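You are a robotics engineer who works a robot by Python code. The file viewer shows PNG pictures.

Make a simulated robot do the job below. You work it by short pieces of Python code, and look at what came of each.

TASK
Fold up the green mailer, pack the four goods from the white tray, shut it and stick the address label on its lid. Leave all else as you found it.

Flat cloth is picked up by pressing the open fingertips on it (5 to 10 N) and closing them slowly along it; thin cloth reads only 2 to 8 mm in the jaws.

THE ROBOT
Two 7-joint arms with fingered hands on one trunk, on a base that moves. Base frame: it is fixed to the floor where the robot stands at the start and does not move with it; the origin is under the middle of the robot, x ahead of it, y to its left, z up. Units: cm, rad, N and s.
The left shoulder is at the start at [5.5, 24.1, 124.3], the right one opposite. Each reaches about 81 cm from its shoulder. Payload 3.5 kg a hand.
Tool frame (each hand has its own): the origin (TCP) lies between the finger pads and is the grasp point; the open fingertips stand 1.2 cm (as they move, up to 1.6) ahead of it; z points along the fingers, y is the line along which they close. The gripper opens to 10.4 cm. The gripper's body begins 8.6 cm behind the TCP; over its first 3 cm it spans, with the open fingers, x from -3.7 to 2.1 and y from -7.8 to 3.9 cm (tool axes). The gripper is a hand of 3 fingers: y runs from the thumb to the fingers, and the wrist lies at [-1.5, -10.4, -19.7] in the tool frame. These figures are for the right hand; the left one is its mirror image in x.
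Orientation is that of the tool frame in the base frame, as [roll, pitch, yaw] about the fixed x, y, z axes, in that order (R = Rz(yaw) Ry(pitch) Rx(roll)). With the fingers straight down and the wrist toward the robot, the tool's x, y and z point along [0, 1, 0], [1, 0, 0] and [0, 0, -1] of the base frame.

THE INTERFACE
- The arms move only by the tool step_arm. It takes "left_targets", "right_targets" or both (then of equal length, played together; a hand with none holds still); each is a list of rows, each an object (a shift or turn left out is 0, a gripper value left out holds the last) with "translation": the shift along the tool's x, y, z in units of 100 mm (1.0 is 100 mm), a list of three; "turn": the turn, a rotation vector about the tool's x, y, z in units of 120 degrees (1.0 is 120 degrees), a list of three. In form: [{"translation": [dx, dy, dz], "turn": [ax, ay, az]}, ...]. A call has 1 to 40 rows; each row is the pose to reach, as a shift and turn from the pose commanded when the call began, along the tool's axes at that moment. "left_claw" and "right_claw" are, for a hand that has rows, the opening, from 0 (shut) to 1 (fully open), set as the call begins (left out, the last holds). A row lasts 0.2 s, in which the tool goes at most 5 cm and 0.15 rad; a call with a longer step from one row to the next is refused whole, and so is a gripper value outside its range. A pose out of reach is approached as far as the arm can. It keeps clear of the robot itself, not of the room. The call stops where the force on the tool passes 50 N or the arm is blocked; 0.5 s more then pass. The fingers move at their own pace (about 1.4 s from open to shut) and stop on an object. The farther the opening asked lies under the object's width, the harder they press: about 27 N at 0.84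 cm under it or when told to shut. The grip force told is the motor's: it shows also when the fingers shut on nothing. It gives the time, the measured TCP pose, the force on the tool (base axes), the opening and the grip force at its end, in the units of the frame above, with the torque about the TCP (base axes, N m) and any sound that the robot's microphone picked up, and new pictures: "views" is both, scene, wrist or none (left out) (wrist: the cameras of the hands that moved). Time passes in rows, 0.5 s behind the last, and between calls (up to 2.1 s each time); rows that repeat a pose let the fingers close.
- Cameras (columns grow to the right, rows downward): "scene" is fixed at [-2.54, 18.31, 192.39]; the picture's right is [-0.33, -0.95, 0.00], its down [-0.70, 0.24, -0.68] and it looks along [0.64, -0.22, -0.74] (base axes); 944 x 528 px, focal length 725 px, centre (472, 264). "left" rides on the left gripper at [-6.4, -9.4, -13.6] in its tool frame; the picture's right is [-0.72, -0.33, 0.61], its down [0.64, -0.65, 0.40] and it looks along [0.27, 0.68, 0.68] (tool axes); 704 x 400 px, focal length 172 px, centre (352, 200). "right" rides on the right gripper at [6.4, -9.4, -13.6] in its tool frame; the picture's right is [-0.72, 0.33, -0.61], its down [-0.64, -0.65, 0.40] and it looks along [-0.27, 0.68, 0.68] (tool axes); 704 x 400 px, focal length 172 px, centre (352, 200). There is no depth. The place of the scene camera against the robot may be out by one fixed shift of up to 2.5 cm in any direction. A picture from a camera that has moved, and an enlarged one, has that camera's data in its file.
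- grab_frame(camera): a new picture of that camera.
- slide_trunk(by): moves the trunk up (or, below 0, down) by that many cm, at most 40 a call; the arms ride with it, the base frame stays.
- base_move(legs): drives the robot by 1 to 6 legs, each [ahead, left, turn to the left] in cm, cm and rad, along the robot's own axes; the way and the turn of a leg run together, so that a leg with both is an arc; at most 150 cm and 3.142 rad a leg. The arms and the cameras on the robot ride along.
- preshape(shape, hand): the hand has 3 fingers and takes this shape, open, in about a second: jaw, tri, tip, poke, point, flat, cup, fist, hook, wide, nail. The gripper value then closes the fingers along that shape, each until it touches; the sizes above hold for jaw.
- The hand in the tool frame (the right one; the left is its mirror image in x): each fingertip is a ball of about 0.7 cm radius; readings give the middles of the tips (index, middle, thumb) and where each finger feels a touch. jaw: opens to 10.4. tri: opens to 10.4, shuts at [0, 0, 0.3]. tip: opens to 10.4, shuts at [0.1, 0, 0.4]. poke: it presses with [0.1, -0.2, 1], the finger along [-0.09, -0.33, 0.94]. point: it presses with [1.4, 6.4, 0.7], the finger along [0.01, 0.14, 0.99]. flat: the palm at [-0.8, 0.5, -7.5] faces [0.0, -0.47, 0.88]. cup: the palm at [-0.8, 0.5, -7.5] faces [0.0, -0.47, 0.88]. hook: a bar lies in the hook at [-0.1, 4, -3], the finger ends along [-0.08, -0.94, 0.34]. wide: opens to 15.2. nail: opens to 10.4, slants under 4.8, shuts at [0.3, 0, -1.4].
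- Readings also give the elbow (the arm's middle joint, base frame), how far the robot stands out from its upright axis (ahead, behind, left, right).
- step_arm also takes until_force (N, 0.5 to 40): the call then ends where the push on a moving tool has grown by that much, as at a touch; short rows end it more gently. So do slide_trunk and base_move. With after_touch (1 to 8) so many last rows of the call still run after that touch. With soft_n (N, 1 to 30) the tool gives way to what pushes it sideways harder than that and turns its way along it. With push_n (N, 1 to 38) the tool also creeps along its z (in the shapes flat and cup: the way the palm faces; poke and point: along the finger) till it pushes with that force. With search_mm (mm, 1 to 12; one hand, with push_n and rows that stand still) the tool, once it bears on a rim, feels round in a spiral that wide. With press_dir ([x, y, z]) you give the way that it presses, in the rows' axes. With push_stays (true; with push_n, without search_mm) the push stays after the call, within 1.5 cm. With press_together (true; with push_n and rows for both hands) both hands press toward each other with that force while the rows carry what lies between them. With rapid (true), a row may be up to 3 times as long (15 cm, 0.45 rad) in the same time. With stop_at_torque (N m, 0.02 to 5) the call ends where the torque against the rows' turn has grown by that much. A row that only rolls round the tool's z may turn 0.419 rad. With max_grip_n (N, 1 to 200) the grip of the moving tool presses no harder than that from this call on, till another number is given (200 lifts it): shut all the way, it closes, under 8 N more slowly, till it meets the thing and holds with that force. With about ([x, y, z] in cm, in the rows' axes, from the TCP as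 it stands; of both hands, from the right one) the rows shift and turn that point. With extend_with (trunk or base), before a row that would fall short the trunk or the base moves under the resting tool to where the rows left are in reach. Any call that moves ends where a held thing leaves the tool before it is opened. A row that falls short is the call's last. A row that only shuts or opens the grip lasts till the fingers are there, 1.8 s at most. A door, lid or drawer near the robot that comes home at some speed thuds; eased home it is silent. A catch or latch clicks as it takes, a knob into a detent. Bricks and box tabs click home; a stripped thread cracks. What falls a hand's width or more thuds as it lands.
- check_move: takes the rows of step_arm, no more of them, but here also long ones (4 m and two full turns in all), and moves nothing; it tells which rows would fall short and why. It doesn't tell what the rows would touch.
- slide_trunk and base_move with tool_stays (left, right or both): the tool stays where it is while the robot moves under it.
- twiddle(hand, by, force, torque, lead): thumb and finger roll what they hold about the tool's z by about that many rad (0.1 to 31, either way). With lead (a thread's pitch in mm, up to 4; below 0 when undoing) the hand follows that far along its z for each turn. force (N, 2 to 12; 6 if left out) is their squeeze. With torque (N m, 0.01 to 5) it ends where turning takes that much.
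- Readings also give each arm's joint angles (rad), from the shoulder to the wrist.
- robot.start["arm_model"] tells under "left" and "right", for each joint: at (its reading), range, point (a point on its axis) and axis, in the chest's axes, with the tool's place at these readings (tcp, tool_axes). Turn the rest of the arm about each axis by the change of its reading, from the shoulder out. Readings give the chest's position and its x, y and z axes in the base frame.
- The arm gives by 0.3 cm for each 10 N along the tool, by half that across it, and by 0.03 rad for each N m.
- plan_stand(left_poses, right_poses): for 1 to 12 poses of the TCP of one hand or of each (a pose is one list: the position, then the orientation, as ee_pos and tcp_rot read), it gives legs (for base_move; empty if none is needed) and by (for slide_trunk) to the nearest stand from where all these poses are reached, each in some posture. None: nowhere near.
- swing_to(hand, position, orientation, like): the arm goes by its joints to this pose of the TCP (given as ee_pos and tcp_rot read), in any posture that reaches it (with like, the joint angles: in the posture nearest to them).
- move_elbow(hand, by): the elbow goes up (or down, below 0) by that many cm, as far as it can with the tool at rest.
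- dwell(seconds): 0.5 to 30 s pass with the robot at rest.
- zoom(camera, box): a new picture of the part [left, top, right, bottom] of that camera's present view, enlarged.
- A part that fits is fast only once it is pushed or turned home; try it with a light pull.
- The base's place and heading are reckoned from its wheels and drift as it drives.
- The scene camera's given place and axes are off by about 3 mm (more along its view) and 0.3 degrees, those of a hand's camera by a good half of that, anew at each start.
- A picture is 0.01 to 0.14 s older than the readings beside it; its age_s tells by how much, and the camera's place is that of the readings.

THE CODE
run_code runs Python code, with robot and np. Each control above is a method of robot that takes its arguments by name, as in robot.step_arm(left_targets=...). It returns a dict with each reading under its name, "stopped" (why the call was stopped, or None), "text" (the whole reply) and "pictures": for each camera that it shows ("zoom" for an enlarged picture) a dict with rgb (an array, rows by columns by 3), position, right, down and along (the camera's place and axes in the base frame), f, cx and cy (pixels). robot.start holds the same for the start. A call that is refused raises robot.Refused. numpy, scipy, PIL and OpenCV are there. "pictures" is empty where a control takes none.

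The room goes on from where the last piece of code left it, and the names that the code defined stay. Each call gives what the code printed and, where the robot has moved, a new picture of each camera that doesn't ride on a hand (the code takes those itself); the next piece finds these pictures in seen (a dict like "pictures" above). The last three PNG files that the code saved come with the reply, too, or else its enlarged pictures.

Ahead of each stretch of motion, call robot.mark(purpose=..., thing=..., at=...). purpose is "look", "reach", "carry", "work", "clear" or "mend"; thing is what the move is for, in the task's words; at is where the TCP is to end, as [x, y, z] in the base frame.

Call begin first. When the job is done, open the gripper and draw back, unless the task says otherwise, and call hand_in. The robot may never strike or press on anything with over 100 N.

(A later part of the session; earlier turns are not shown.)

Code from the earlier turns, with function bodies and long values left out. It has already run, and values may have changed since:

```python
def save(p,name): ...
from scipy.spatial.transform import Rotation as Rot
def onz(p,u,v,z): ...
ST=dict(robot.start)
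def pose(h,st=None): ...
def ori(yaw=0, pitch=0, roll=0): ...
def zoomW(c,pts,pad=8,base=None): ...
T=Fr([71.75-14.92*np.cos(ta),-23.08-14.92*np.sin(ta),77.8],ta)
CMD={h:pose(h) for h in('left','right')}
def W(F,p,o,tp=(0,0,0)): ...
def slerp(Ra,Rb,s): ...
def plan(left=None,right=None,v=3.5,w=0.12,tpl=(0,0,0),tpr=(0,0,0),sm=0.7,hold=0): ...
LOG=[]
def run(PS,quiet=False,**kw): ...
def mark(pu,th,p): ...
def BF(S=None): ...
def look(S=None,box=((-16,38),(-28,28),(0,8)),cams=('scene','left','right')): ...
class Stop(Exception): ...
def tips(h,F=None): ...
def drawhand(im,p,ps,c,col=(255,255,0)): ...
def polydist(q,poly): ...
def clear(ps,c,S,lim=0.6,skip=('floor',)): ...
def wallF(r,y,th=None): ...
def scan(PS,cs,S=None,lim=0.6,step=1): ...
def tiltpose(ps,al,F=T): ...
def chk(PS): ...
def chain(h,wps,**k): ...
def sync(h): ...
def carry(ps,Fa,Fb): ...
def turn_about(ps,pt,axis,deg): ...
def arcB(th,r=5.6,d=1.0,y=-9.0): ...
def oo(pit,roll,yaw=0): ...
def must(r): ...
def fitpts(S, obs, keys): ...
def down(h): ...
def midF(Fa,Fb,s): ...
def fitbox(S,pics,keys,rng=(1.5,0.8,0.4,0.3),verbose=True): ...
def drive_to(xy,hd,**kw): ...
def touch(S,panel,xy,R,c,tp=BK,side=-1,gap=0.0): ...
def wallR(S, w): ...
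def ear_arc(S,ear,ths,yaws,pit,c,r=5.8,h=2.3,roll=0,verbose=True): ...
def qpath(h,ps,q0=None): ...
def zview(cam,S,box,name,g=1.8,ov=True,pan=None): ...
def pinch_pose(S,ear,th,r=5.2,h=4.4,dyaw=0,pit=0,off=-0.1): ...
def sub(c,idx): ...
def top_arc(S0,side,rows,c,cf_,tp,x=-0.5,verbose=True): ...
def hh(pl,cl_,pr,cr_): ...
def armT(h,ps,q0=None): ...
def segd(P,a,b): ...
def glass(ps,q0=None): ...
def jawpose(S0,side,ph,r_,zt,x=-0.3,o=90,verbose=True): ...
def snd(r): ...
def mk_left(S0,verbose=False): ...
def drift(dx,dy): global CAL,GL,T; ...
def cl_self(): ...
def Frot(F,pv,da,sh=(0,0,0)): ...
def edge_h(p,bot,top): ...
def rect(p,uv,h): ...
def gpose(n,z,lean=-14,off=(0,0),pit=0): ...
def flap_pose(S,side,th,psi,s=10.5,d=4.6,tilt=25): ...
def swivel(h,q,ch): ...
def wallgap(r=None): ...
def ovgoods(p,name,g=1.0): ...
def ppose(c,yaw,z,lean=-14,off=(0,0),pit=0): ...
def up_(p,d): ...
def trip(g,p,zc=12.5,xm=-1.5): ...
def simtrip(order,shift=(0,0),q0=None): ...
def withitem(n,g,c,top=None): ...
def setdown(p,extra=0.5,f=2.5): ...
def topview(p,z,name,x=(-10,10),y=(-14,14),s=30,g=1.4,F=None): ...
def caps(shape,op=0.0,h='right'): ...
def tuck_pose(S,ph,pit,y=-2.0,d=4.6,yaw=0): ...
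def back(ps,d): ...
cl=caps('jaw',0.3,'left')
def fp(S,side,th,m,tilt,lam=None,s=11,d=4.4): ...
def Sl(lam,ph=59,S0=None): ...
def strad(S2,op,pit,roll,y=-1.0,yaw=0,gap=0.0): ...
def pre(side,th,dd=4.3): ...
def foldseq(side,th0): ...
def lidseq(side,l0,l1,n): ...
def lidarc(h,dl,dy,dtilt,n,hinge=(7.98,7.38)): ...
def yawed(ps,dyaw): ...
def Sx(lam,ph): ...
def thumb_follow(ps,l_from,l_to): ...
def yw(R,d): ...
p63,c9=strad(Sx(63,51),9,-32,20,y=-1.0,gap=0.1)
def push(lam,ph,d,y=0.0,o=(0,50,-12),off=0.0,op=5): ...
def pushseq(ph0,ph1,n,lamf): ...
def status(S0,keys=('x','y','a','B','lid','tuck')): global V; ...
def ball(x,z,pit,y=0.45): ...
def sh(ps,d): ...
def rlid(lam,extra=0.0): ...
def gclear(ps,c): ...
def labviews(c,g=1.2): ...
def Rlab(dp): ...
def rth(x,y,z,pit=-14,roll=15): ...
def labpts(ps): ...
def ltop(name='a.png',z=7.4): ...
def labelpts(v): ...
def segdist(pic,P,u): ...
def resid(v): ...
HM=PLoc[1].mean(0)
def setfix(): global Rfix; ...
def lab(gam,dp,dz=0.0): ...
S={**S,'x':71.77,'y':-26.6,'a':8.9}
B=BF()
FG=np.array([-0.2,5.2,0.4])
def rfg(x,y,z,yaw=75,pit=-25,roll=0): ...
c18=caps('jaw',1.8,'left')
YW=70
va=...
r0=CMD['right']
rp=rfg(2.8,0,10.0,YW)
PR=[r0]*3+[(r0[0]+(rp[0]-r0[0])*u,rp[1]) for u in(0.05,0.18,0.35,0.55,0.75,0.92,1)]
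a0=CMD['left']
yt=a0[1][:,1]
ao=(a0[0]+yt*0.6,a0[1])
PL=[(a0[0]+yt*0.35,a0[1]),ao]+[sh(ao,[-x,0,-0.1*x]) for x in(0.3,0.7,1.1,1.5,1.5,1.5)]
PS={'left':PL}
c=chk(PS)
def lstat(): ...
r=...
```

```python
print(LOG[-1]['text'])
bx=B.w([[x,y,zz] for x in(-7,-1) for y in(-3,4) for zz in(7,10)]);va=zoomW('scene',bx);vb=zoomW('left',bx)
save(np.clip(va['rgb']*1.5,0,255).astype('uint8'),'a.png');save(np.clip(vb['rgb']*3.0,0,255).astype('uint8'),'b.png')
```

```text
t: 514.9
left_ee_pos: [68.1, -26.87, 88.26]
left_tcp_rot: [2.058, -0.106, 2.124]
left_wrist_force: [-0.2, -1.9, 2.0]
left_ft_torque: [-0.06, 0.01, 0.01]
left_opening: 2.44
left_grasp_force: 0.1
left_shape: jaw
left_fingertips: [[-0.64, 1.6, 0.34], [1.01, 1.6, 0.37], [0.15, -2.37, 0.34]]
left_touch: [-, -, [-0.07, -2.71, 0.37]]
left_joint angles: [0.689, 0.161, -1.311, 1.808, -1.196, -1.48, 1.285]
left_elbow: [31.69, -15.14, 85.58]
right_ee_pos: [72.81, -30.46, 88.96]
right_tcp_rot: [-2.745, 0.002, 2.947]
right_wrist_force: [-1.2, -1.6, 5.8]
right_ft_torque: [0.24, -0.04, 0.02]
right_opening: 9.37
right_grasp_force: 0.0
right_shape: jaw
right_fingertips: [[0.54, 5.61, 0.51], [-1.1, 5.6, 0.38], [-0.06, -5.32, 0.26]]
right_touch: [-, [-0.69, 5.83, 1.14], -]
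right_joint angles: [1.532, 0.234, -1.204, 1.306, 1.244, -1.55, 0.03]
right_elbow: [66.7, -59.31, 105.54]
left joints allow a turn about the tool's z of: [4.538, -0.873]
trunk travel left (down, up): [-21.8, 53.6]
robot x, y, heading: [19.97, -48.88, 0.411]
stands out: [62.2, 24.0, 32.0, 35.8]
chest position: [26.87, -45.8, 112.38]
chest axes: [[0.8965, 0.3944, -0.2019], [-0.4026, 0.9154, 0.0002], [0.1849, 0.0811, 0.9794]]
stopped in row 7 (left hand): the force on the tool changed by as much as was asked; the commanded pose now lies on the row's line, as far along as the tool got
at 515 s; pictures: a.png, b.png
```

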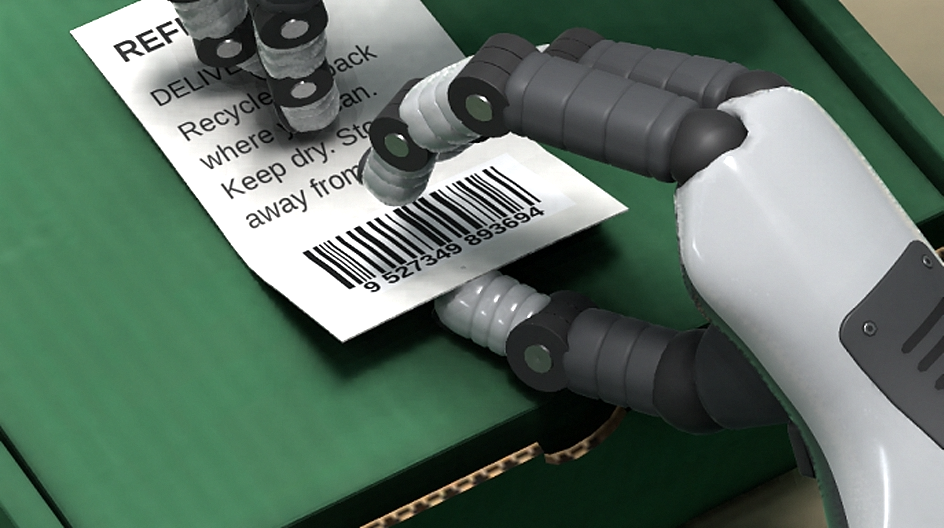

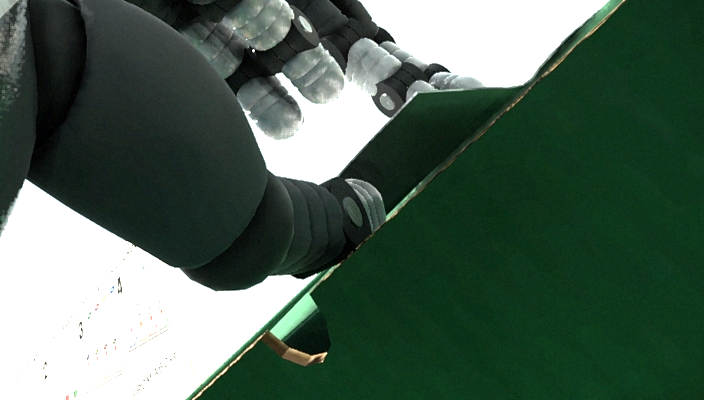

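```python
sync('right');r0=CMD['right'];r0=(r0[0],pose('right')[1]);CMD['right']=r0
mark('work','address label',r0[0])
r=run({'right':[(r0[0]-[0,0,d],r0[1]) for d in(0.3,0.6,0.8,0.8,0.8)]});print(tips('right').round(2),r['right_fingertips'])
sync('left');a0=CMD['left'];TB=np.array(ST['left_fingertips'][2]);cb=B.l(a0[0]+a0[1]@TB);print(cb)
def roll_(ang,dx,dz):
    Rn=B.R@Rot.from_euler('y',ang,degrees=True).as_matrix()@B.R.T@a0[1];return (B.w([cb[0]+dx,cb[1],max(cb[2],7.97)+dz])-Rn@TB,Rn)
c24=caps('jaw',2.4,'left');pr=pose('right')
for a in[(0,0,0.2),(15,-0.25,0.25),(30,-0.55,0.3),(40,-1.0,0.35),(42,-2.5,0.5),(42,-4,1.2)]:
    q=roll_(*a);print(a,B.l(np.array(ST['left_fingertips'])@q[1].T+q[0]).round(1).tolist(),hh(q,c24,pr,c9),clear(q,c24,S,0.8))
print(chk(chain('left',[roll_(15,-.25,.25),roll_(40,-1,.35),roll_(42,-4,1.2)],v=1,w=0.08)))
```

```text
t 517.0 stopped: None
left tcp [10.25 -1.62 10.13] err [-0.02  0.24 -0.02] rot 0.000 F [-1.82  0.83  0.5 ] open 2.27 grip 0.0 q [0.688, 0.162, -1.311, 1.808, -1.196, -1.478, 1.285]
   tips [[11.39, -2.25, 11.31], [11.21, -0.62, 11.47], [9.44, -1.43, 8.05]]
right tcp [13.37 -6.73 10.65] err [0.33 0.39 0.71] rot 0.022 F [ 1.47  3.95 13.3 ] open 9.0 grip 0.1 q [1.522, 0.236, -1.201, 1.309, 1.236, -1.525, 0.024]
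   tips [[15.65, -2.43, 8.32], [16.96, -3.68, 8.36], [10.49, -10.88, 12.35]]
  > left_mean force: [-0.27, 0.04, 0.43]
  > left_touch: [-, -, [-0.35, -3.04, 0.53]]
  > right_mean force: [-0.5, 2.85, 13.64]
  > right_touch: [-, [-0.73, 5.28, 1.32], -]
  > right joints allow a turn about the tool's z of: [2.094, -0.873]
[[ 1.71  1.24  8.32]
 [ 3.3   0.39  8.36]
 [-1.01 -8.28 12.35]] [[0.63, 5.35, 0.4], [-1.16, 5.09, 0.46], [-0.06, -5.32, 0.26]]
[-4.5   0.54  8.03]
(0, 0, 0.2) [[-2.4, 0.3, 11.5], [-3.0, 1.8, 11.7], [-4.5, 0.5, 8.2]] 2.7 {'lid': (0.5, 11), 'tuck': (0.6, 11)}
(15, -0.25, 0.25) [[-1.9, 0.3, 10.9], [-2.4, 1.8, 11.2], [-4.8, 0.5, 8.3]] 2.0 {'lid': (0.6, 12)}
(30, -0.55, 0.3) [[-1.6, 0.3, 10.1], [-2.1, 1.8, 10.5], [-5.1, 0.5, 8.3]] 1.1 {'lid': (0.6, 12)}
(40, -1.0, 0.35) [[-1.8, 0.3, 9.5], [-2.2, 1.8, 10.0], [-5.5, 0.5, 8.4]] 0.9 {'lid': (0.6, 12)}
(42, -2.5, 0.5) [[-3.3, 0.3, 9.5], [-3.6, 1.8, 10.1], [-7.0, 0.5, 8.5]] 2.1 {'lid': (0.8, 12), 'tuck': (0.8, 12)}
(42, -4, 1.2) [[-4.8, 0.3, 10.2], [-5.1, 1.8, 10.8], [-8.5, 0.5, 9.2]] 3.1 {}
every row is in reach
at 517 s; pictures: scene
```

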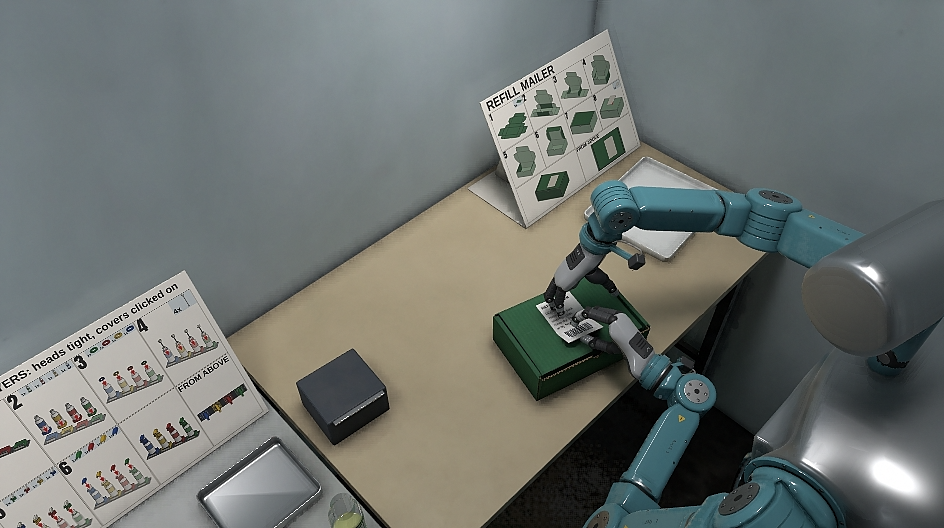

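```python
kn=np.array([(0,0,0.1),(5,-0.05,0.22),(15,-0.3,0.25),(28,-0.7,0.3),(36,-1.15,0.35),(38,-2.0,0.45)]);tt=np.array([0,1,3,6,8,11])
PL=[roll_(*[np.interp(t,tt,kn[:,k]) for k in range(3)]) for t in range(1,12)];PL+=[PL[-1]]*2
print([hh(q,c24,pr,c9) for q in PL]);PS={'left':PL};c=chk(PS);print(c)
if 'every row' in c:
    mark('clear','address label',PL[-1][0])
    r=run(PS,until_force=9);print(snd(r),r['left_fingertips']);lstat()
```

```text
[2.4, 2.2, 2.0, 1.8, 1.6, 1.4, 1.3, 1.3, 1.5, 1.7, 1.9, 1.9, 1.9]
every row is in reach
t 520.5 stopped: None
left tcp [ 9.46 -1.58  9.58] err [ 0.02 -0.19 -0.03] rot 0.003 F [-0.57 -0.29  0.4 ] open 1.83 grip 0.0 q [0.75, -0.012, -1.025, 1.941, -0.567, -1.74, 0.614]
   tips [[11.03, -2.34, 9.73], [11.08, -0.77, 10.23], [8.06, -1.23, 8.63]]
right tcp [13.34 -6.77 10.7 ] err [0.3  0.35 0.76] rot 0.024 F [ 0.39  1.58 15.4 ] open 9.0 grip 0.1 q [1.522, 0.237, -1.201, 1.314, 1.234, -1.525, 0.026]
   tips [[15.57, -2.61, 8.44], [16.97, -3.58, 8.49], [10.46, -10.92, 12.4]]
  > left_mean force: [-0.19, 0.0, -0.01]
  > right_mean force: [-0.32, 2.83, 14.52]
  > right_touch: [-, [-0.77, 5.25, 1.17], -]
  > left joints allow a turn about the tool's z of: [2.269, -0.698]
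[] [[-0.64, 1.6, 0.34], [1.01, 1.6, 0.37], [0.0, -1.7, 0.31]]
L force B [-0.5 -0.4  0.4] R force B [-0.   1.6 15.4] [[-2.77, 0.09, 9.73], [-3.15, 1.62, 10.23], [-5.93, 0.36, 8.63]] [[1.67, 1.05, 8.44], [3.29, 0.48, 8.49], [-1.03, -8.33, 12.4]]
at 520 s; pictures: scene, a.png, b.png, c.png
```

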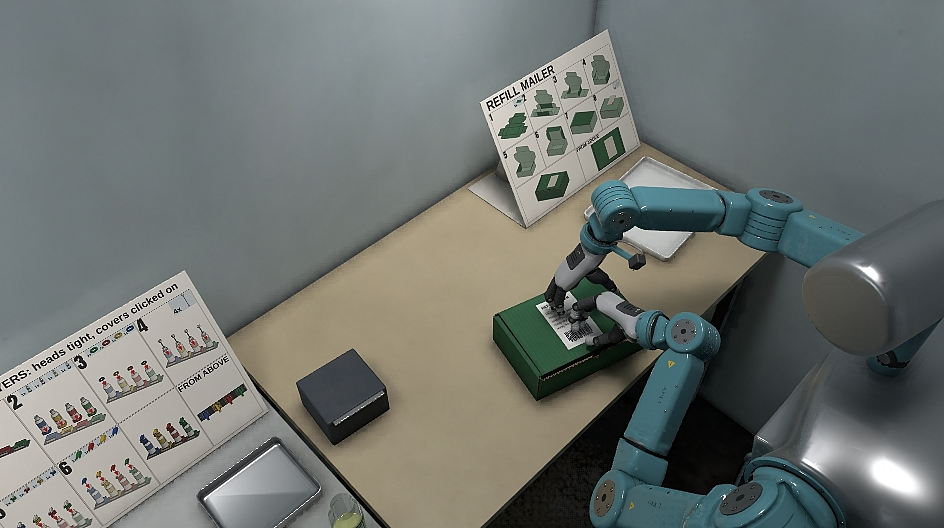

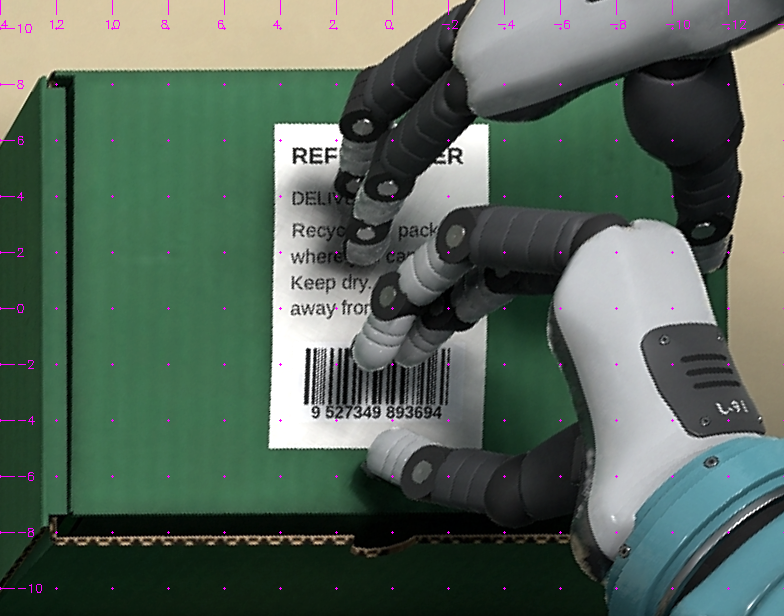

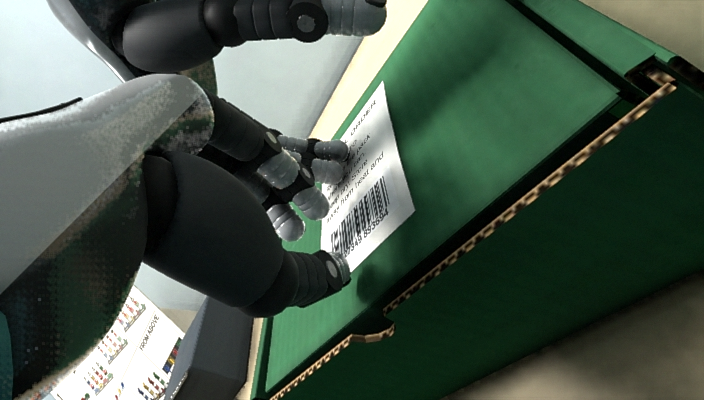

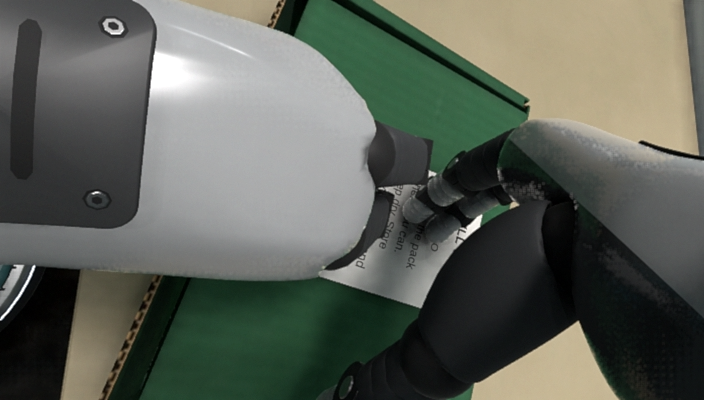

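```python
V=look(S,box=((-10,10),(-14,14),(0,9)));S2=fitbox(S,[V['scene'],V['right'],V['left']],['x','y','a'])
o=B.w([-0.05,0.3,0]);S={**S,'x':o[0],'y':o[1]};print(S['x'],S['y']);BS=dict(S);B=BF()
FL=np.array([0.19,1.6,0.36])
def lfg(x,y,z,o=(3,48,0)):
    Rn=B.R@ori(*o);return (B.w([x,y,z])-Rn@FL,Rn)
a0=CMD['left'];bs=lfg(-9.15,0,5.4)
w1=(a0[0]+B.R@[-3.5,0,0.9],slerp(a0[1],bs[1],0.3));w2=lfg(-10.3,0,9.3,(8,42,0));w3=lfg(-10.2,0,6.0)
PL=plan(left=[w1,w2,w3,bs],v=1.4,w=0.08,tpl=FL)['left'];scan({'left':PL},{'left':c18},S,0.5)
r0=CMD['right'];f0=B.l(r0[0]+r0[1]@FG);print(f0,len(PL))
def rs(x,y,dz=0.0): return (r0[0]+B.R@np.array([x-f0[0],y-f0[1],0.023*(x-f0[0])+0.15+dz]),r0[1])
PR=[r0]*3+[rs(f0[0],f0[1],0.5),rs(f0[0],f0[1],1.2),rs(3.3,1.1,1.6),rs(4.4,1.7,1.6),rs(4.95,1.9,1.35)];PR+=[PR[-1]]*(len(PL)-len(PR))
print([hh(a,c18,b,c9) for a,b in zip(PL,PR)],hh(bs,c18,rs(-3.7,1.9),c9),hh(bs,c18,rs(-3.7,-1.9),c9))
PS={'left':PL,'right':PR};c=chk(PS);print(c,chk(chain('right',[rs(5,1.9),rs(-3.7,1.9),rs(5,-1.9,1.5),rs(-3.7,-1.9)])))
if 'every row' in c:
    mark('reach','green mailer',bs[0])
    r=run(PS);lstat()
```

```text
{'x': 71.91, 'y': -26.54, 'a': 9.07} n [195, 151, 280] med 0.152
71.67418889082168 -26.311347559584156
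left 9 {'F': (0.1, 7)}
left 10 {'F': (-0.3, 7)}
[2.28 0.01 7.56] 11
[1.8, 3.0, 4.4, 5.8, 7.2, 9.0, 11.0, 11.8, 12.2, 12.0, 11.8] 3.2 3.0
every row is in reach every row is in reach
t 523.2 stopped: None
left tcp [ 3.57 -0.41  4.4 ] err [ 0.03 -0.1  -0.05] rot 0.005 F [-0.76  0.02 -0.3 ] open 1.82 grip 0.1 q [0.449, 0.438, -1.218, 2.136, -0.977, -1.147, 1.288]
   tips [[4.73, -1.32, 5.36], [5.11, 0.29, 5.34], [2.68, -0.22, 2.93]]
right tcp [16.05 -6.13 11.61] err [-0.07 -0.11  0.11] rot 0.013 F [-0.68  0.2  -0.1 ] open 9.06 grip 0.1 q [1.581, 0.119, -1.197, 1.059, 1.246, -1.534, -0.091]
   tips [[18.25, -2.04, 9.19], [19.69, -3.02, 9.14], [13.18, -10.21, 13.49]]
  > left_touch: [-, [1.11, 3.58, -0.03], -]
  > left joints allow a turn about the tool's z of: [2.618, -1.047]
  > right joints allow a turn about the tool's z of: [1.745, -0.524]
L force B [-0.7 -0.2 -0.3] R force B [-0.7  0.  -0.1] [[-9.06, -0.91, 5.36], [-9.13, 0.73, 5.34], [-11.33, -0.4, 2.93]] [[4.15, 2.02, 9.19], [5.8, 1.46, 9.14], [1.46, -7.21, 13.49]]
at 523 s; pictures: scene, a.png, b.png, c.png
```

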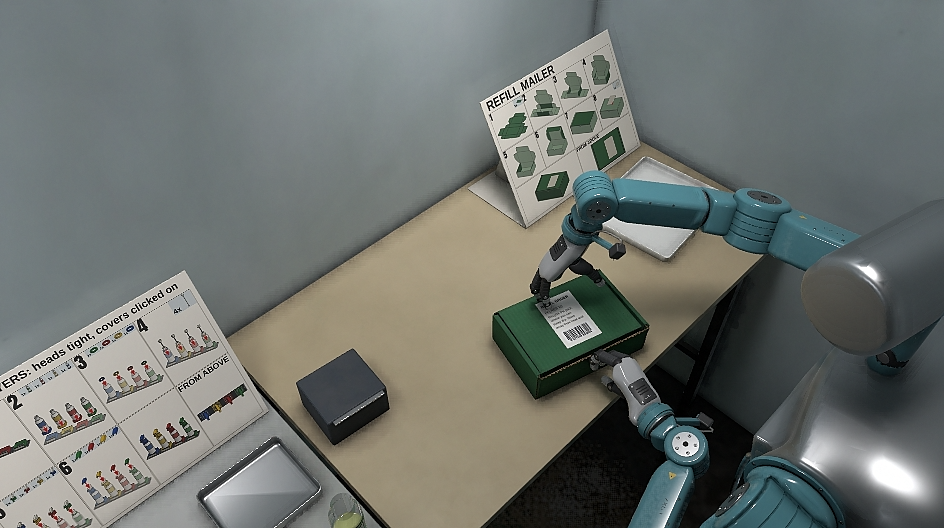

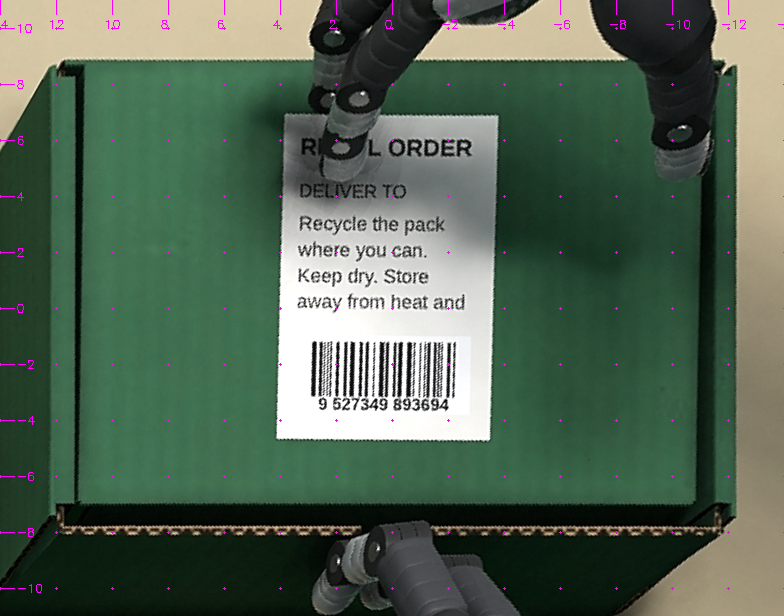

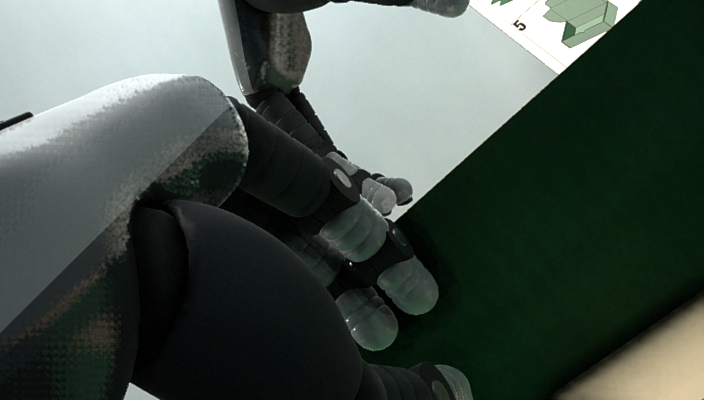

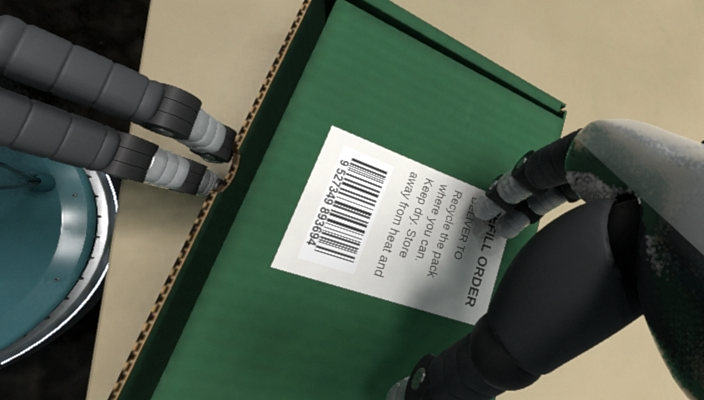

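```python
PR=[rs(5.35,2.0,0.8),rs(5.4,2.0,0.3),rs(5.4,2.0,0),rs(5.4,2.0,0)]+[rs(x,2.05) for x in np.linspace(5.4,-3.7,13)[1:]]+[rs(-3.7,2.05)]*2
mark('work','address label',PR[-1][0])
r=run({'right':PR});print(snd(r));lstat()
```

```text
t 527.2 stopped: None
left tcp [ 3.55 -0.4   4.4 ] err [-0.   -0.09 -0.05] rot 0.006 F [-1.03  0.14 -0.8 ] open 1.75 grip 0.1 q [0.449, 0.438, -1.218, 2.136, -0.977, -1.147, 1.288]
   tips [[4.71, -1.31, 5.36], [5.08, 0.3, 5.34], [2.65, -0.2, 2.93]]
right tcp [ 8.13 -3.46 10.3 ] err [0.3  0.1  0.35] rot 0.016 F [ 3.19 -0.24 10.4 ] open 9.07 grip 0.1 q [1.494, 0.223, -1.232, 1.517, 1.197, -1.571, 0.243]
   tips [[10.4, 0.65, 7.97], [11.79, -0.32, 8.02], [5.21, -7.55, 12.07]]
  > left_mean force: [-0.97, -0.16, -0.34]
  > left_touch: [-, [1.13, 3.59, -0.06], -]
  > right_mean force: [3.02, 1.17, 10.74]
  > right_touch: [[0.98, 5.74, 0.98], [-1.21, 5.32, 1.12], -]
  > right joints allow a turn about the tool's z of: [1.92, -1.222]
[]
L force B [-1.  -0.1 -0.8] R force B [ 3.1  0.6 10.4] [[-9.09, -0.91, 5.36], [-9.16, 0.74, 5.34], [-11.36, -0.4, 2.93]] [[-4.13, 2.5, 7.97], [-2.53, 1.94, 8.02], [-6.93, -6.79, 12.07]]
at 527 s; pictures: scene, a.png, b.png, c.png
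```

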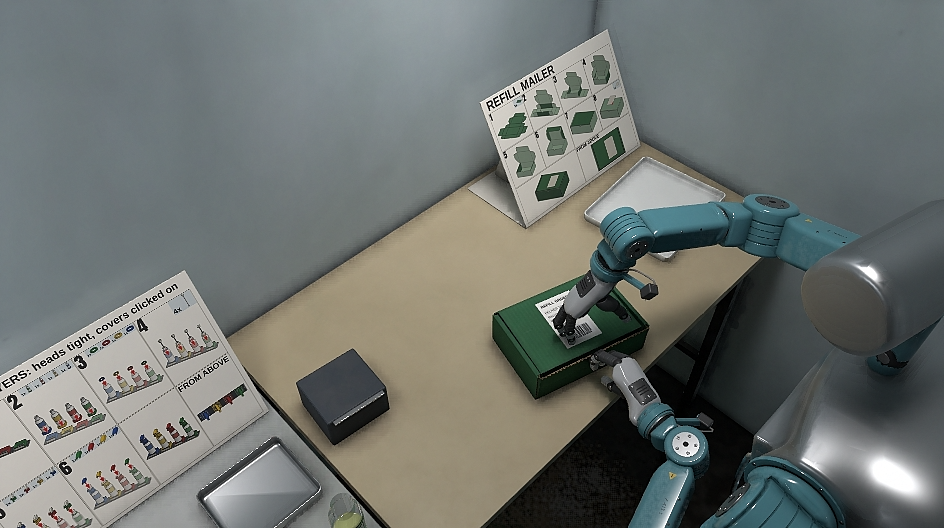

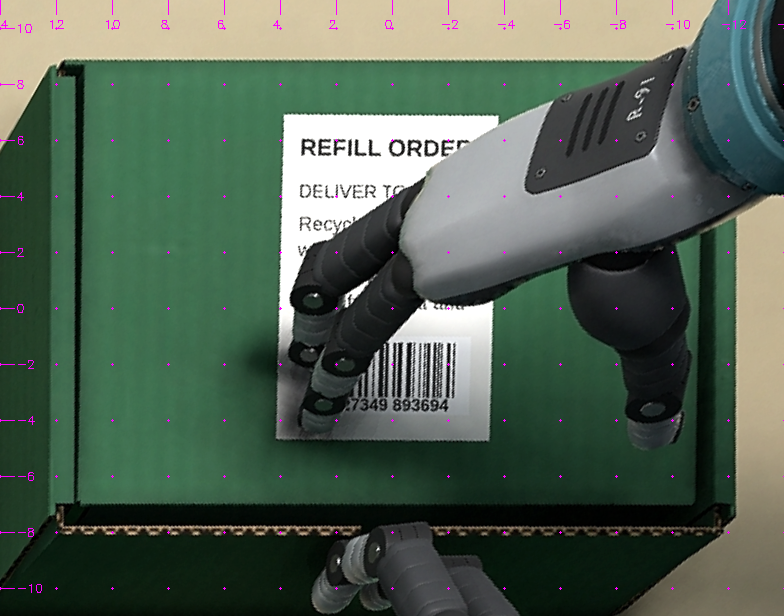

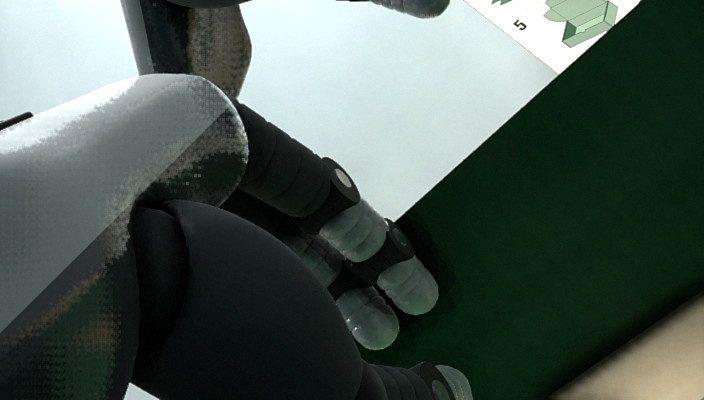

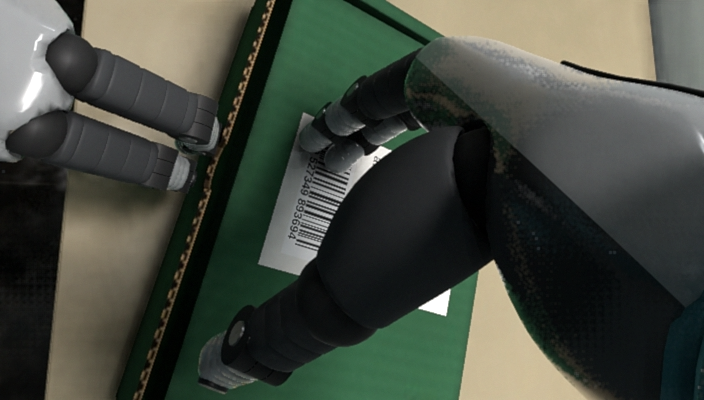

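```python
Rh=r0[1]
def rq(x,y,z): return (B.w([x,y,z])-Rh@FG,Rh)
S={**S,'x':S['x']+0.15*np.cos(np.radians(S['a'])),'y':S['y']+0.15*np.sin(np.radians(S['a']))}
pre_=rq(10.9,0,6.3);print(clear(pre_,c9,S,2))
PR=plan(right=[rs(-3.5,2.05,1.2),rq(0,1.5,10.3),rq(9.5,0.2,10.3),rq(11.2,0,8.6),pre_],v=2.2,w=0.1,tpr=FG)['right'];scan({'right':PR[2:]},{'right':c9},S,0.5)
P2=[rq(x,0,6.3) for x in(10.5,10.15,9.85,9.55,9.3,9.05,9.05,9.05)]
c=chk({'right':PR+P2});print(c,clear(P2[1],c9,S,2))
if 'every row' in c:
    mark('mend','back wall of the mailer',P2[-1][0])
    r=must(run({'right':PR},quiet=True));r=run({'right':P2},until_force=12);lstat()
```

```text
{'B': (0.7, 7), 'lid': (0.7, 7)}
every row is in reach {'B': (-0.1, 7), 'lid': (-0.0, 7)}
t 532.0 stopped: None
left tcp [ 3.47 -0.47  4.41] err [-0.08 -0.16 -0.04] rot 0.005 F [-3.69  0.58  0.7 ] open 1.84 grip 0.0 q [0.447, 0.438, -1.218, 2.138, -0.983, -1.148, 1.29]
   tips [[4.63, -1.38, 5.37], [4.95, 0.4, 5.22], [2.58, -0.28, 2.94]]
right tcp [19.89 -9.15  8.56] err [ 0.33 -0.2  -0.12] rot 0.015 F [ 5.52 -0.42 -0.3 ] open 9.04 grip 0.2 q [1.566, 0.08, -1.173, 0.815, 1.216, -1.463, -0.286]
   tips [[22.14, -5.08, 6.15], [23.53, -6.06, 6.18], [16.98, -13.2, 10.43]]
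  > left_mean force: [-3.71, -0.94, 1.16]
  > left_touch: [-, [1.11, 3.47, 0.01], -]
  > right_mean force: [4.69, 0.86, -1.04]
  > right_touch: [[1.12, 5.09, 0.01], -, -]
  > right joints allow a turn about the tool's z of: [1.745, -0.175]
L force B [-3.7 -0.4  0.7] R force B [ 5.4  1.1 -0.3] [[-9.15, -1.0, 5.37], [-9.32, 0.8, 5.22], [-11.42, -0.49, 2.94]] [[8.72, 0.13, 6.15], [10.32, -0.44, 6.18], [5.92, -9.08, 10.43]]
at 532 s; pictures: scene, a.png, b.png, c.png
```

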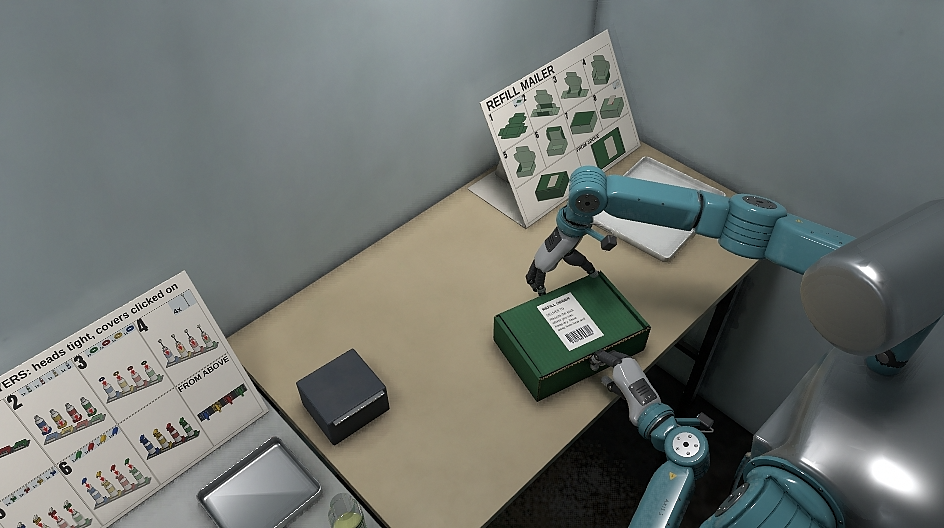

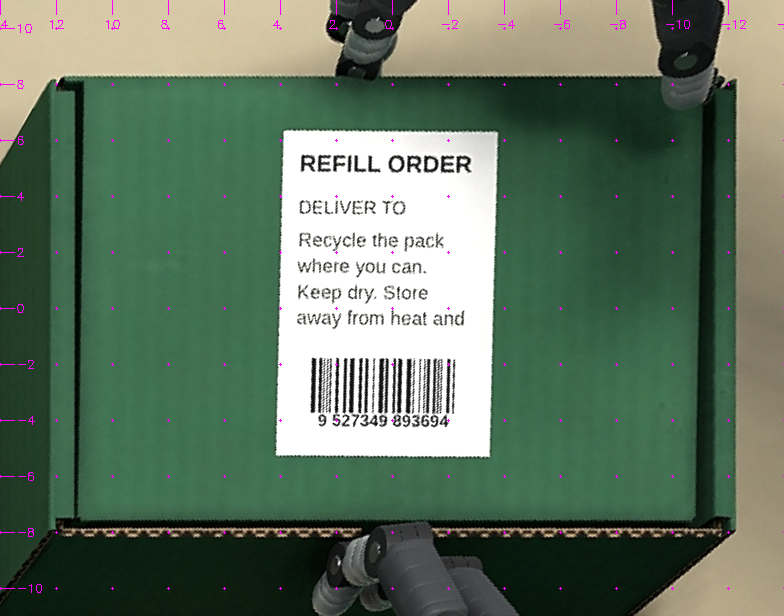

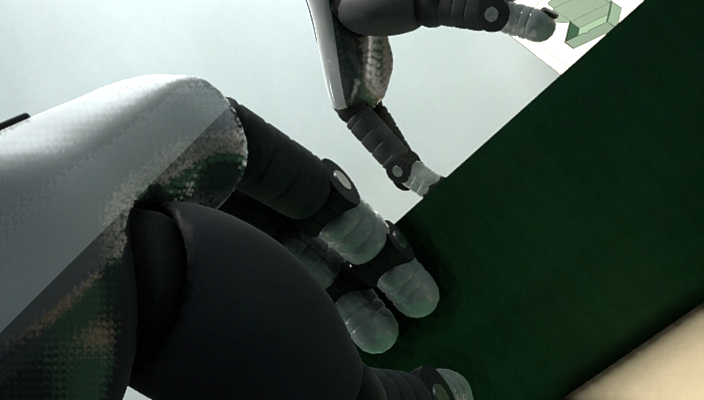

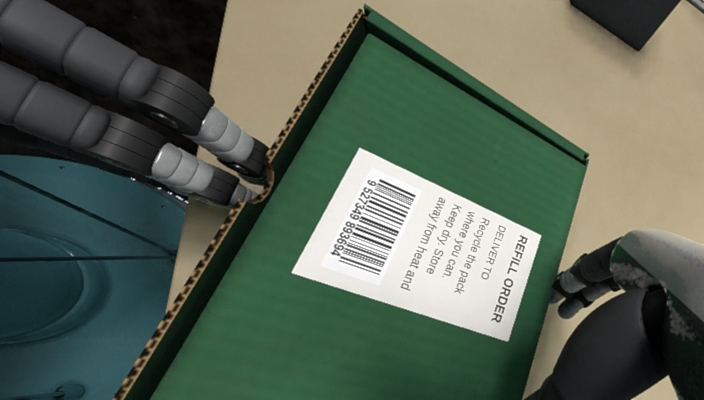

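```python
PR=plan(right=[rq(10.2,0,6.6),rq(10.3,-0.3,9.3),rq(7.0,-1.6,10.2),rs(4.9,-1.9,1.1)],v=1.5,w=0.1,tpr=FG)['right'];scan({'right':PR},{'right':c9},S,0.3)
P2=[rs(4.9,-1.9,0.5),rs(4.9,-1.9,0.1),rs(4.9,-1.9,-0.1),rs(4.9,-1.9,-0.1)]+[rs(x,-1.9,-0.1) for x in np.linspace(4.9,-4.2,13)[1:]]+[rs(-4.2,-1.9,-0.1)]*2
print(hh(CMD['left'],c18,P2[-1],c9));c=chk({'right':PR+P2});print(c)
if 'every row' in c:
    mark('work','address label',P2[-1][0])
    r=run({'right':PR+P2});print(snd(r));lstat()
```

```text
right 0 {'B': (-0.8, 7), 'lid': (-0.6, 7)}
right 1 {'B': (-0.1, 7), 'lid': (-0.0, 7)}
2.6
every row is in reach
t 537.5 stopped: None
left tcp [ 3.71 -0.49  4.27] err [ 0.17 -0.18 -0.18] rot 0.009 F [-0.82  0.37 -0.5 ] open 1.82 grip 0.1 q [0.45, 0.438, -1.216, 2.135, -0.976, -1.147, 1.288]
   tips [[4.88, -1.4, 5.22], [5.3, 0.28, 5.2], [2.82, -0.29, 2.81]]
right tcp [ 6.71 -7.12 10.36] err [0.42 0.11 0.52] rot 0.017 F [ 2.95 -1.23 10.  ] open 8.97 grip 0.0 q [1.464, 0.347, -1.21, 1.67, 1.213, -1.593, 0.265]
   tips [[9.04, -2.92, 8.12], [10.48, -3.96, 8.01], [3.78, -11.2, 12.12]]
  > left_mean force: [0.25, -0.12, 0.21]
  > right_mean force: [3.23, 0.14, 10.01]
  > right_touch: [-, [-1.24, 5.37, 1.16], -]
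  > right joints allow a turn about the tool's z of: [2.269, -1.396]
[]
L force B [-0.9  0.1 -0.5] R force B [ 3.2 -0.4 10. ] [[-8.9, -0.95, 5.22], [-8.95, 0.78, 5.2], [-11.19, -0.44, 2.81]] [[-4.48, -1.3, 8.12], [-2.82, -1.92, 8.01], [-7.33, -10.69, 12.12]]
at 538 s; pictures: scene, a.png, b.png, c.png
```

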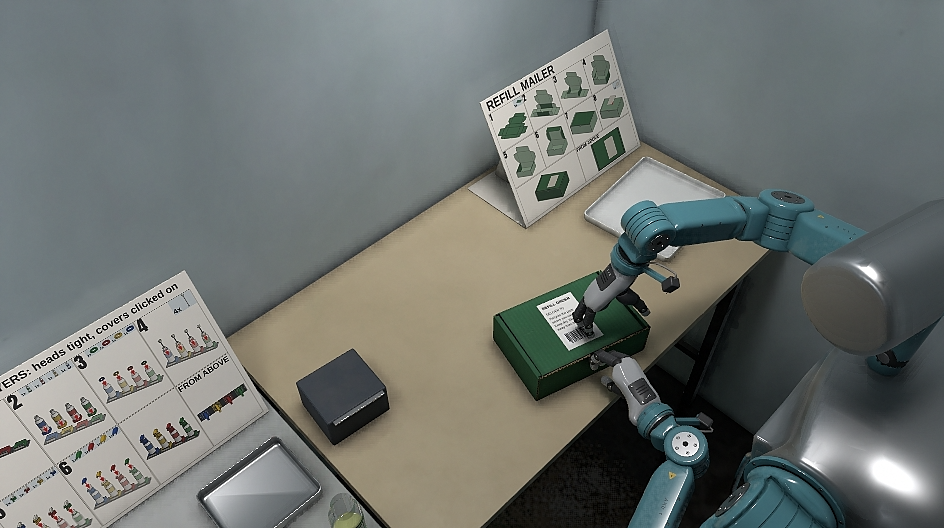

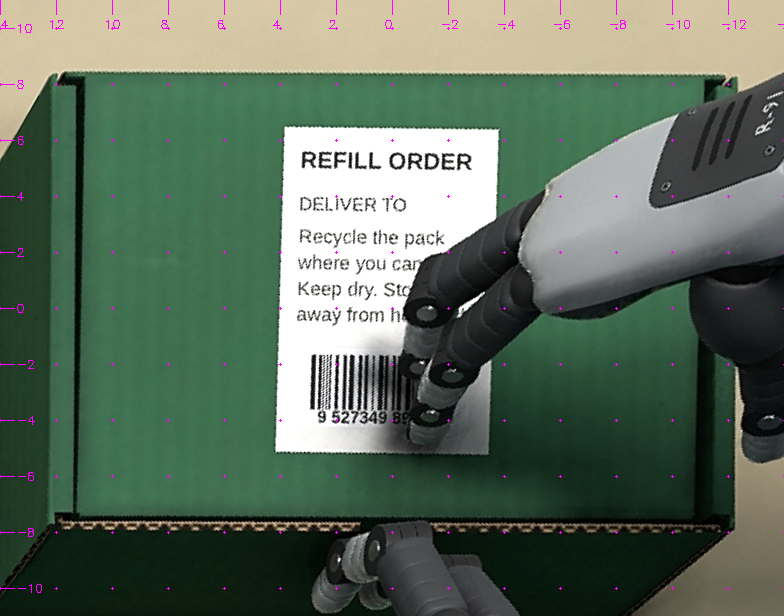

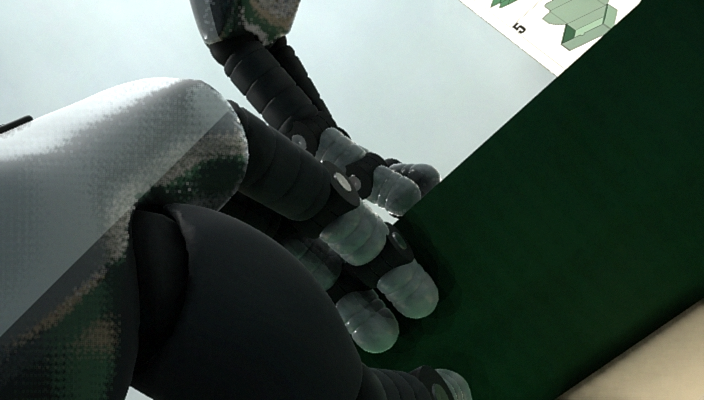

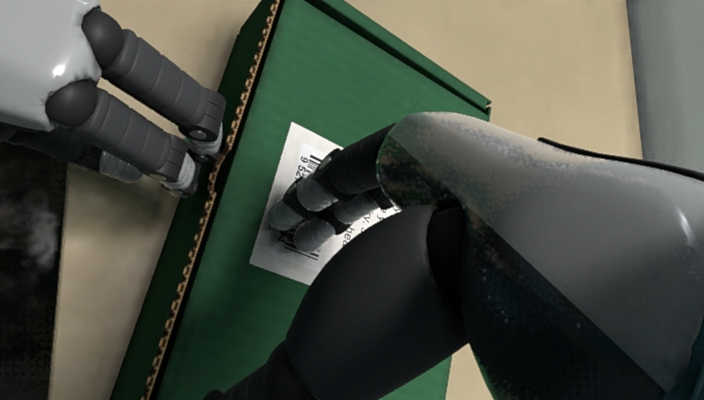

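```python
a0=CMD['left'];b0=CMD['right']
l1=sh(a0,[-1.6,0.3,0.4]);l2=(a0[0]+B.R@[-2.6,3.5,6.5],a0[1]);l3=W(T,[8,21,19],(-10,38,-5))
r1=sh(b0,[0.3,0,1.6]);r2=(b0[0]+B.R@[0.8,-2.5,6.0],b0[1]);r3=W(T,[10,-25,23],(25,-5,5))
P1=plan(left=[l1,l2],right=[r1,r2],v=1.8,w=0.1)
CL,CR=CMD['left'],CMD['right'];CMD['left']=l2;CMD['right']=r2;P2=plan(left=[l3],right=[r3],v=3.2,w=0.12);CMD['left']=CL;CMD['right']=CR
cfl=caps('jaw',10.4,'left');cfr=caps('jaw',10.4,'right')
scan(P1,{'left':c18},S,0.3);scan(P2,{'left':cfl,'right':cfr},S,1.0)
print([hh(a,c18,b,c9) for a,b in zip(P1['left'],P1['right'])],[hh(a,cfl,b,cfr) for a,b in zip(P2['left'],P2['right'])])
c=chk({h:P1[h]+P2[h] for h in P1});print(c,[a[1].round(0).tolist() for a in armT('right',P1['right']+P2['right'])][::3],min(glass(P2['left'])))
```

```text
left 0 {'F': (0.3, 7)}
[3.0, 4.5, 5.2, 6.1, 7.1, 8.0, 8.3] [7.4, 12.3, 17.6, 22.9, 28.3, 33.7, 38.9, 40.3]
left hand would fall short: row 10, 11, 12, 13, 14, 15 (row 10: joint 4 at its end (1 is at the shoulder); short by 2.8 cm and 0.035 rad; the last pos [[-5.0, -35.0, 27.0], [-5.0, -36.0, 32.0], [-6.0, -37.0, 35.0], [-9.0, -43.0, 36.0], [-14.0, -49.0, 36.0]] 27.9
at 538 s; pictures: scene
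```

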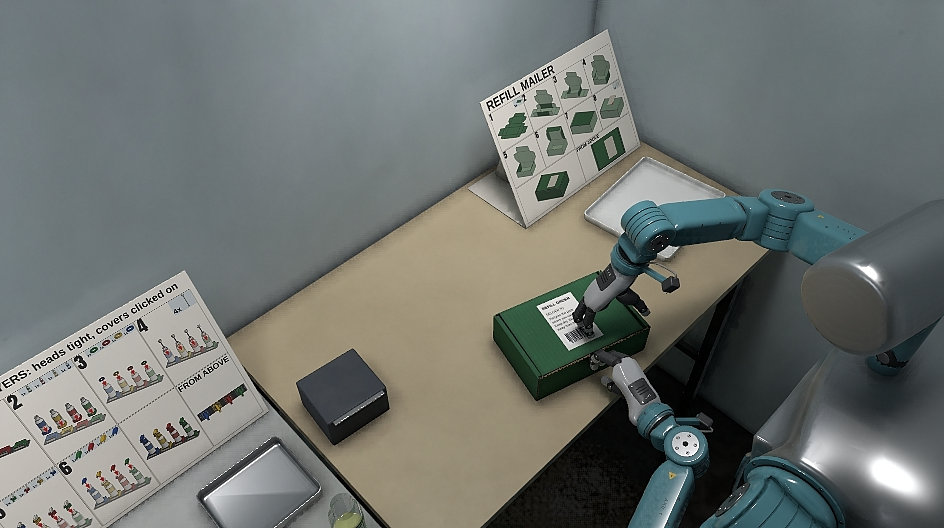

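```python
l2=(a0[0]+B.R@[-2.2,4.0,6.0],slerp(a0[1],T.R@ori(0,25,0),0.2));l3=W(T,[14,24,19],(0,22,0));lm=W(T,[7.5,13,15.5],(-4,30,0))
P1=plan(left=[l1,l2],right=[r1,r2],v=1.8,w=0.1)
CMD['left']=l2;CMD['right']=r2;P2=plan(left=[lm,l3],right=[r3],v=3.2,w=0.12);CMD['left']=CL;CMD['right']=CR
scan(P1,{'left':c18},S,0.3);scan(P2,{'left':cfl,'right':cfr},S,1.2)
c=chk({h:P1[h]+P2[h] for h in P1});print(c,min(glass(P2['left'])),min(hh(a,cfl,b,cfr) for a,b in zip(P2['left'],P2['right'])))
if 'every row' in c:
    mark('clear','green mailer',r3[0])
    r=run(P1,quiet=True);print(r['stopped'])
    if not r['stopped']:
        r=run(P2,left_claw=1,right_claw=1,max_grip_n=200);print(wallgap(),snd(r))
        v=ltop('a.png');zview('left',S,((-9,9),(-13,13),(0,9)),'b.png',1.6,False);zview('scene',S,((-10,10),(-14,14),(0,9)),'c.png',1.5,False)
```

```text
left hand would fall short: row 9 (row 9: joint 4 at its end (1 is at the shoulder); short by 1.1 cm and 0.017 rad; another posture of the arm reaches 23.2 7.5
at 538 s; pictures: scene
```

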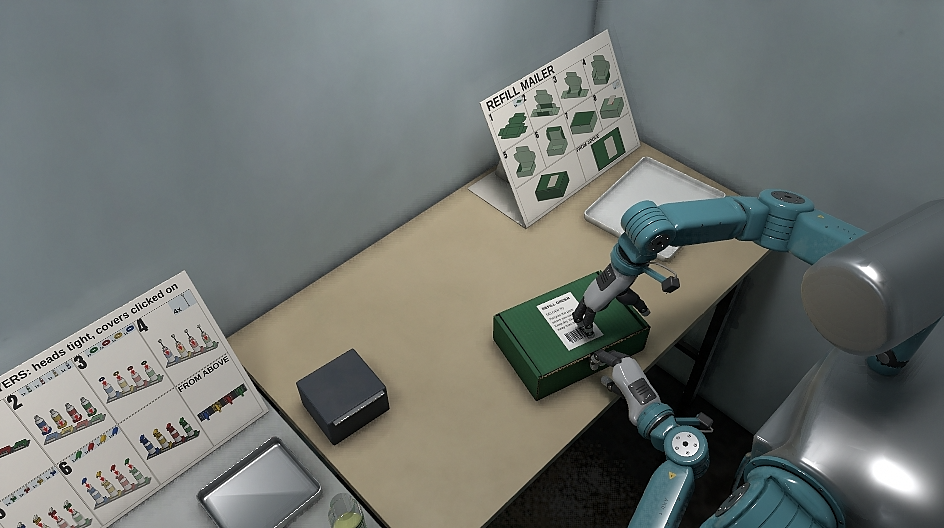

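```python
l2=(a0[0]+B.R@[-2.0,3.0,6.0],slerp(a0[1],T.R@ori(0,25,0),0.55));lm=W(T,[8.5,11,15],(2,24,0));l3=W(T,[15,24,18.5],(0,20,0))
P1=plan(left=[l1,l2],right=[r1,r2],v=1.8,w=0.1)
CMD['left']=l2;CMD['right']=r2;P2=plan(left=[lm,l3],right=[r3],v=3.2,w=0.12);CMD['left']=CL;CMD['right']=CR
scan(P1,{'left':c18},S,0.5);scan(P2,{'left':cfl,'right':cfr},S,1.2)
g1=min(hh(a,c18,b,c9) for a,b in zip(P1['left'],P1['right']));g2=min(hh(a,cfl,b,cfr) for a,b in zip(P2['left'],P2['right']))
c=chk({h:P1[h]+P2[h] for h in P1});print(c,min(glass(P2['left'])),g1,g2)
if 'every row' in c and min(g1,g2)>2:
    mark('clear','green mailer',r3[0])
    r=run(P1,quiet=True);print(r['stopped'])
    if not r['stopped']:
        r=run(P2,left_claw=1,right_claw=1,max_grip_n=200);print(wallgap(),snd(r))
        v=ltop('a.png');zview('left',S,((-9,9),(-13,13),(0,9)),'b.png',1.6,False);zview('scene',S,((-10,10),(-14,14),(0,9)),'c.png',1.5,False)
```

```text
left 0 {'F': (0.4, 7)}
every row is in reach 22.9 3.1 6.5
None
t 541.7 stopped: None
left tcp [15.22 24.02 18.58] err [0.22 0.02 0.08] rot 0.006 F [-1.13  0.18  0.6 ] open 10.13 grip 0.0 q [0.777, 0.628, -0.272, 2.19, 0.407, -1.569, 0.555]
   tips [[20.86, 23.48, 20.35], [20.8, 25.12, 20.24], [9.74, 24.02, 16.43]]
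right tcp [ 10.02 -24.84  23.07] err [0.02 0.16 0.07] rot 0.012 F [-0.66 -0.25  0.  ] open 9.82 grip 0.1 q [1.485, 0.895, -0.855, 1.878, 1.365, -1.557, 0.44]
   tips [[14.67, -21.79, 22.2], [15.73, -23.3, 22.02], [4.62, -27.26, 23.39]]
  > left joints allow a turn about the tool's z of: [3.84, -0.698]
  > right joints allow a turn about the tool's z of: [2.793, -1.92]
('elbow T', [-13.4, -48.5, 29.8], 'gap to wall', np.float64(10.6)) []
at 542 s; pictures: scene, a.png, b.png, c.png
```

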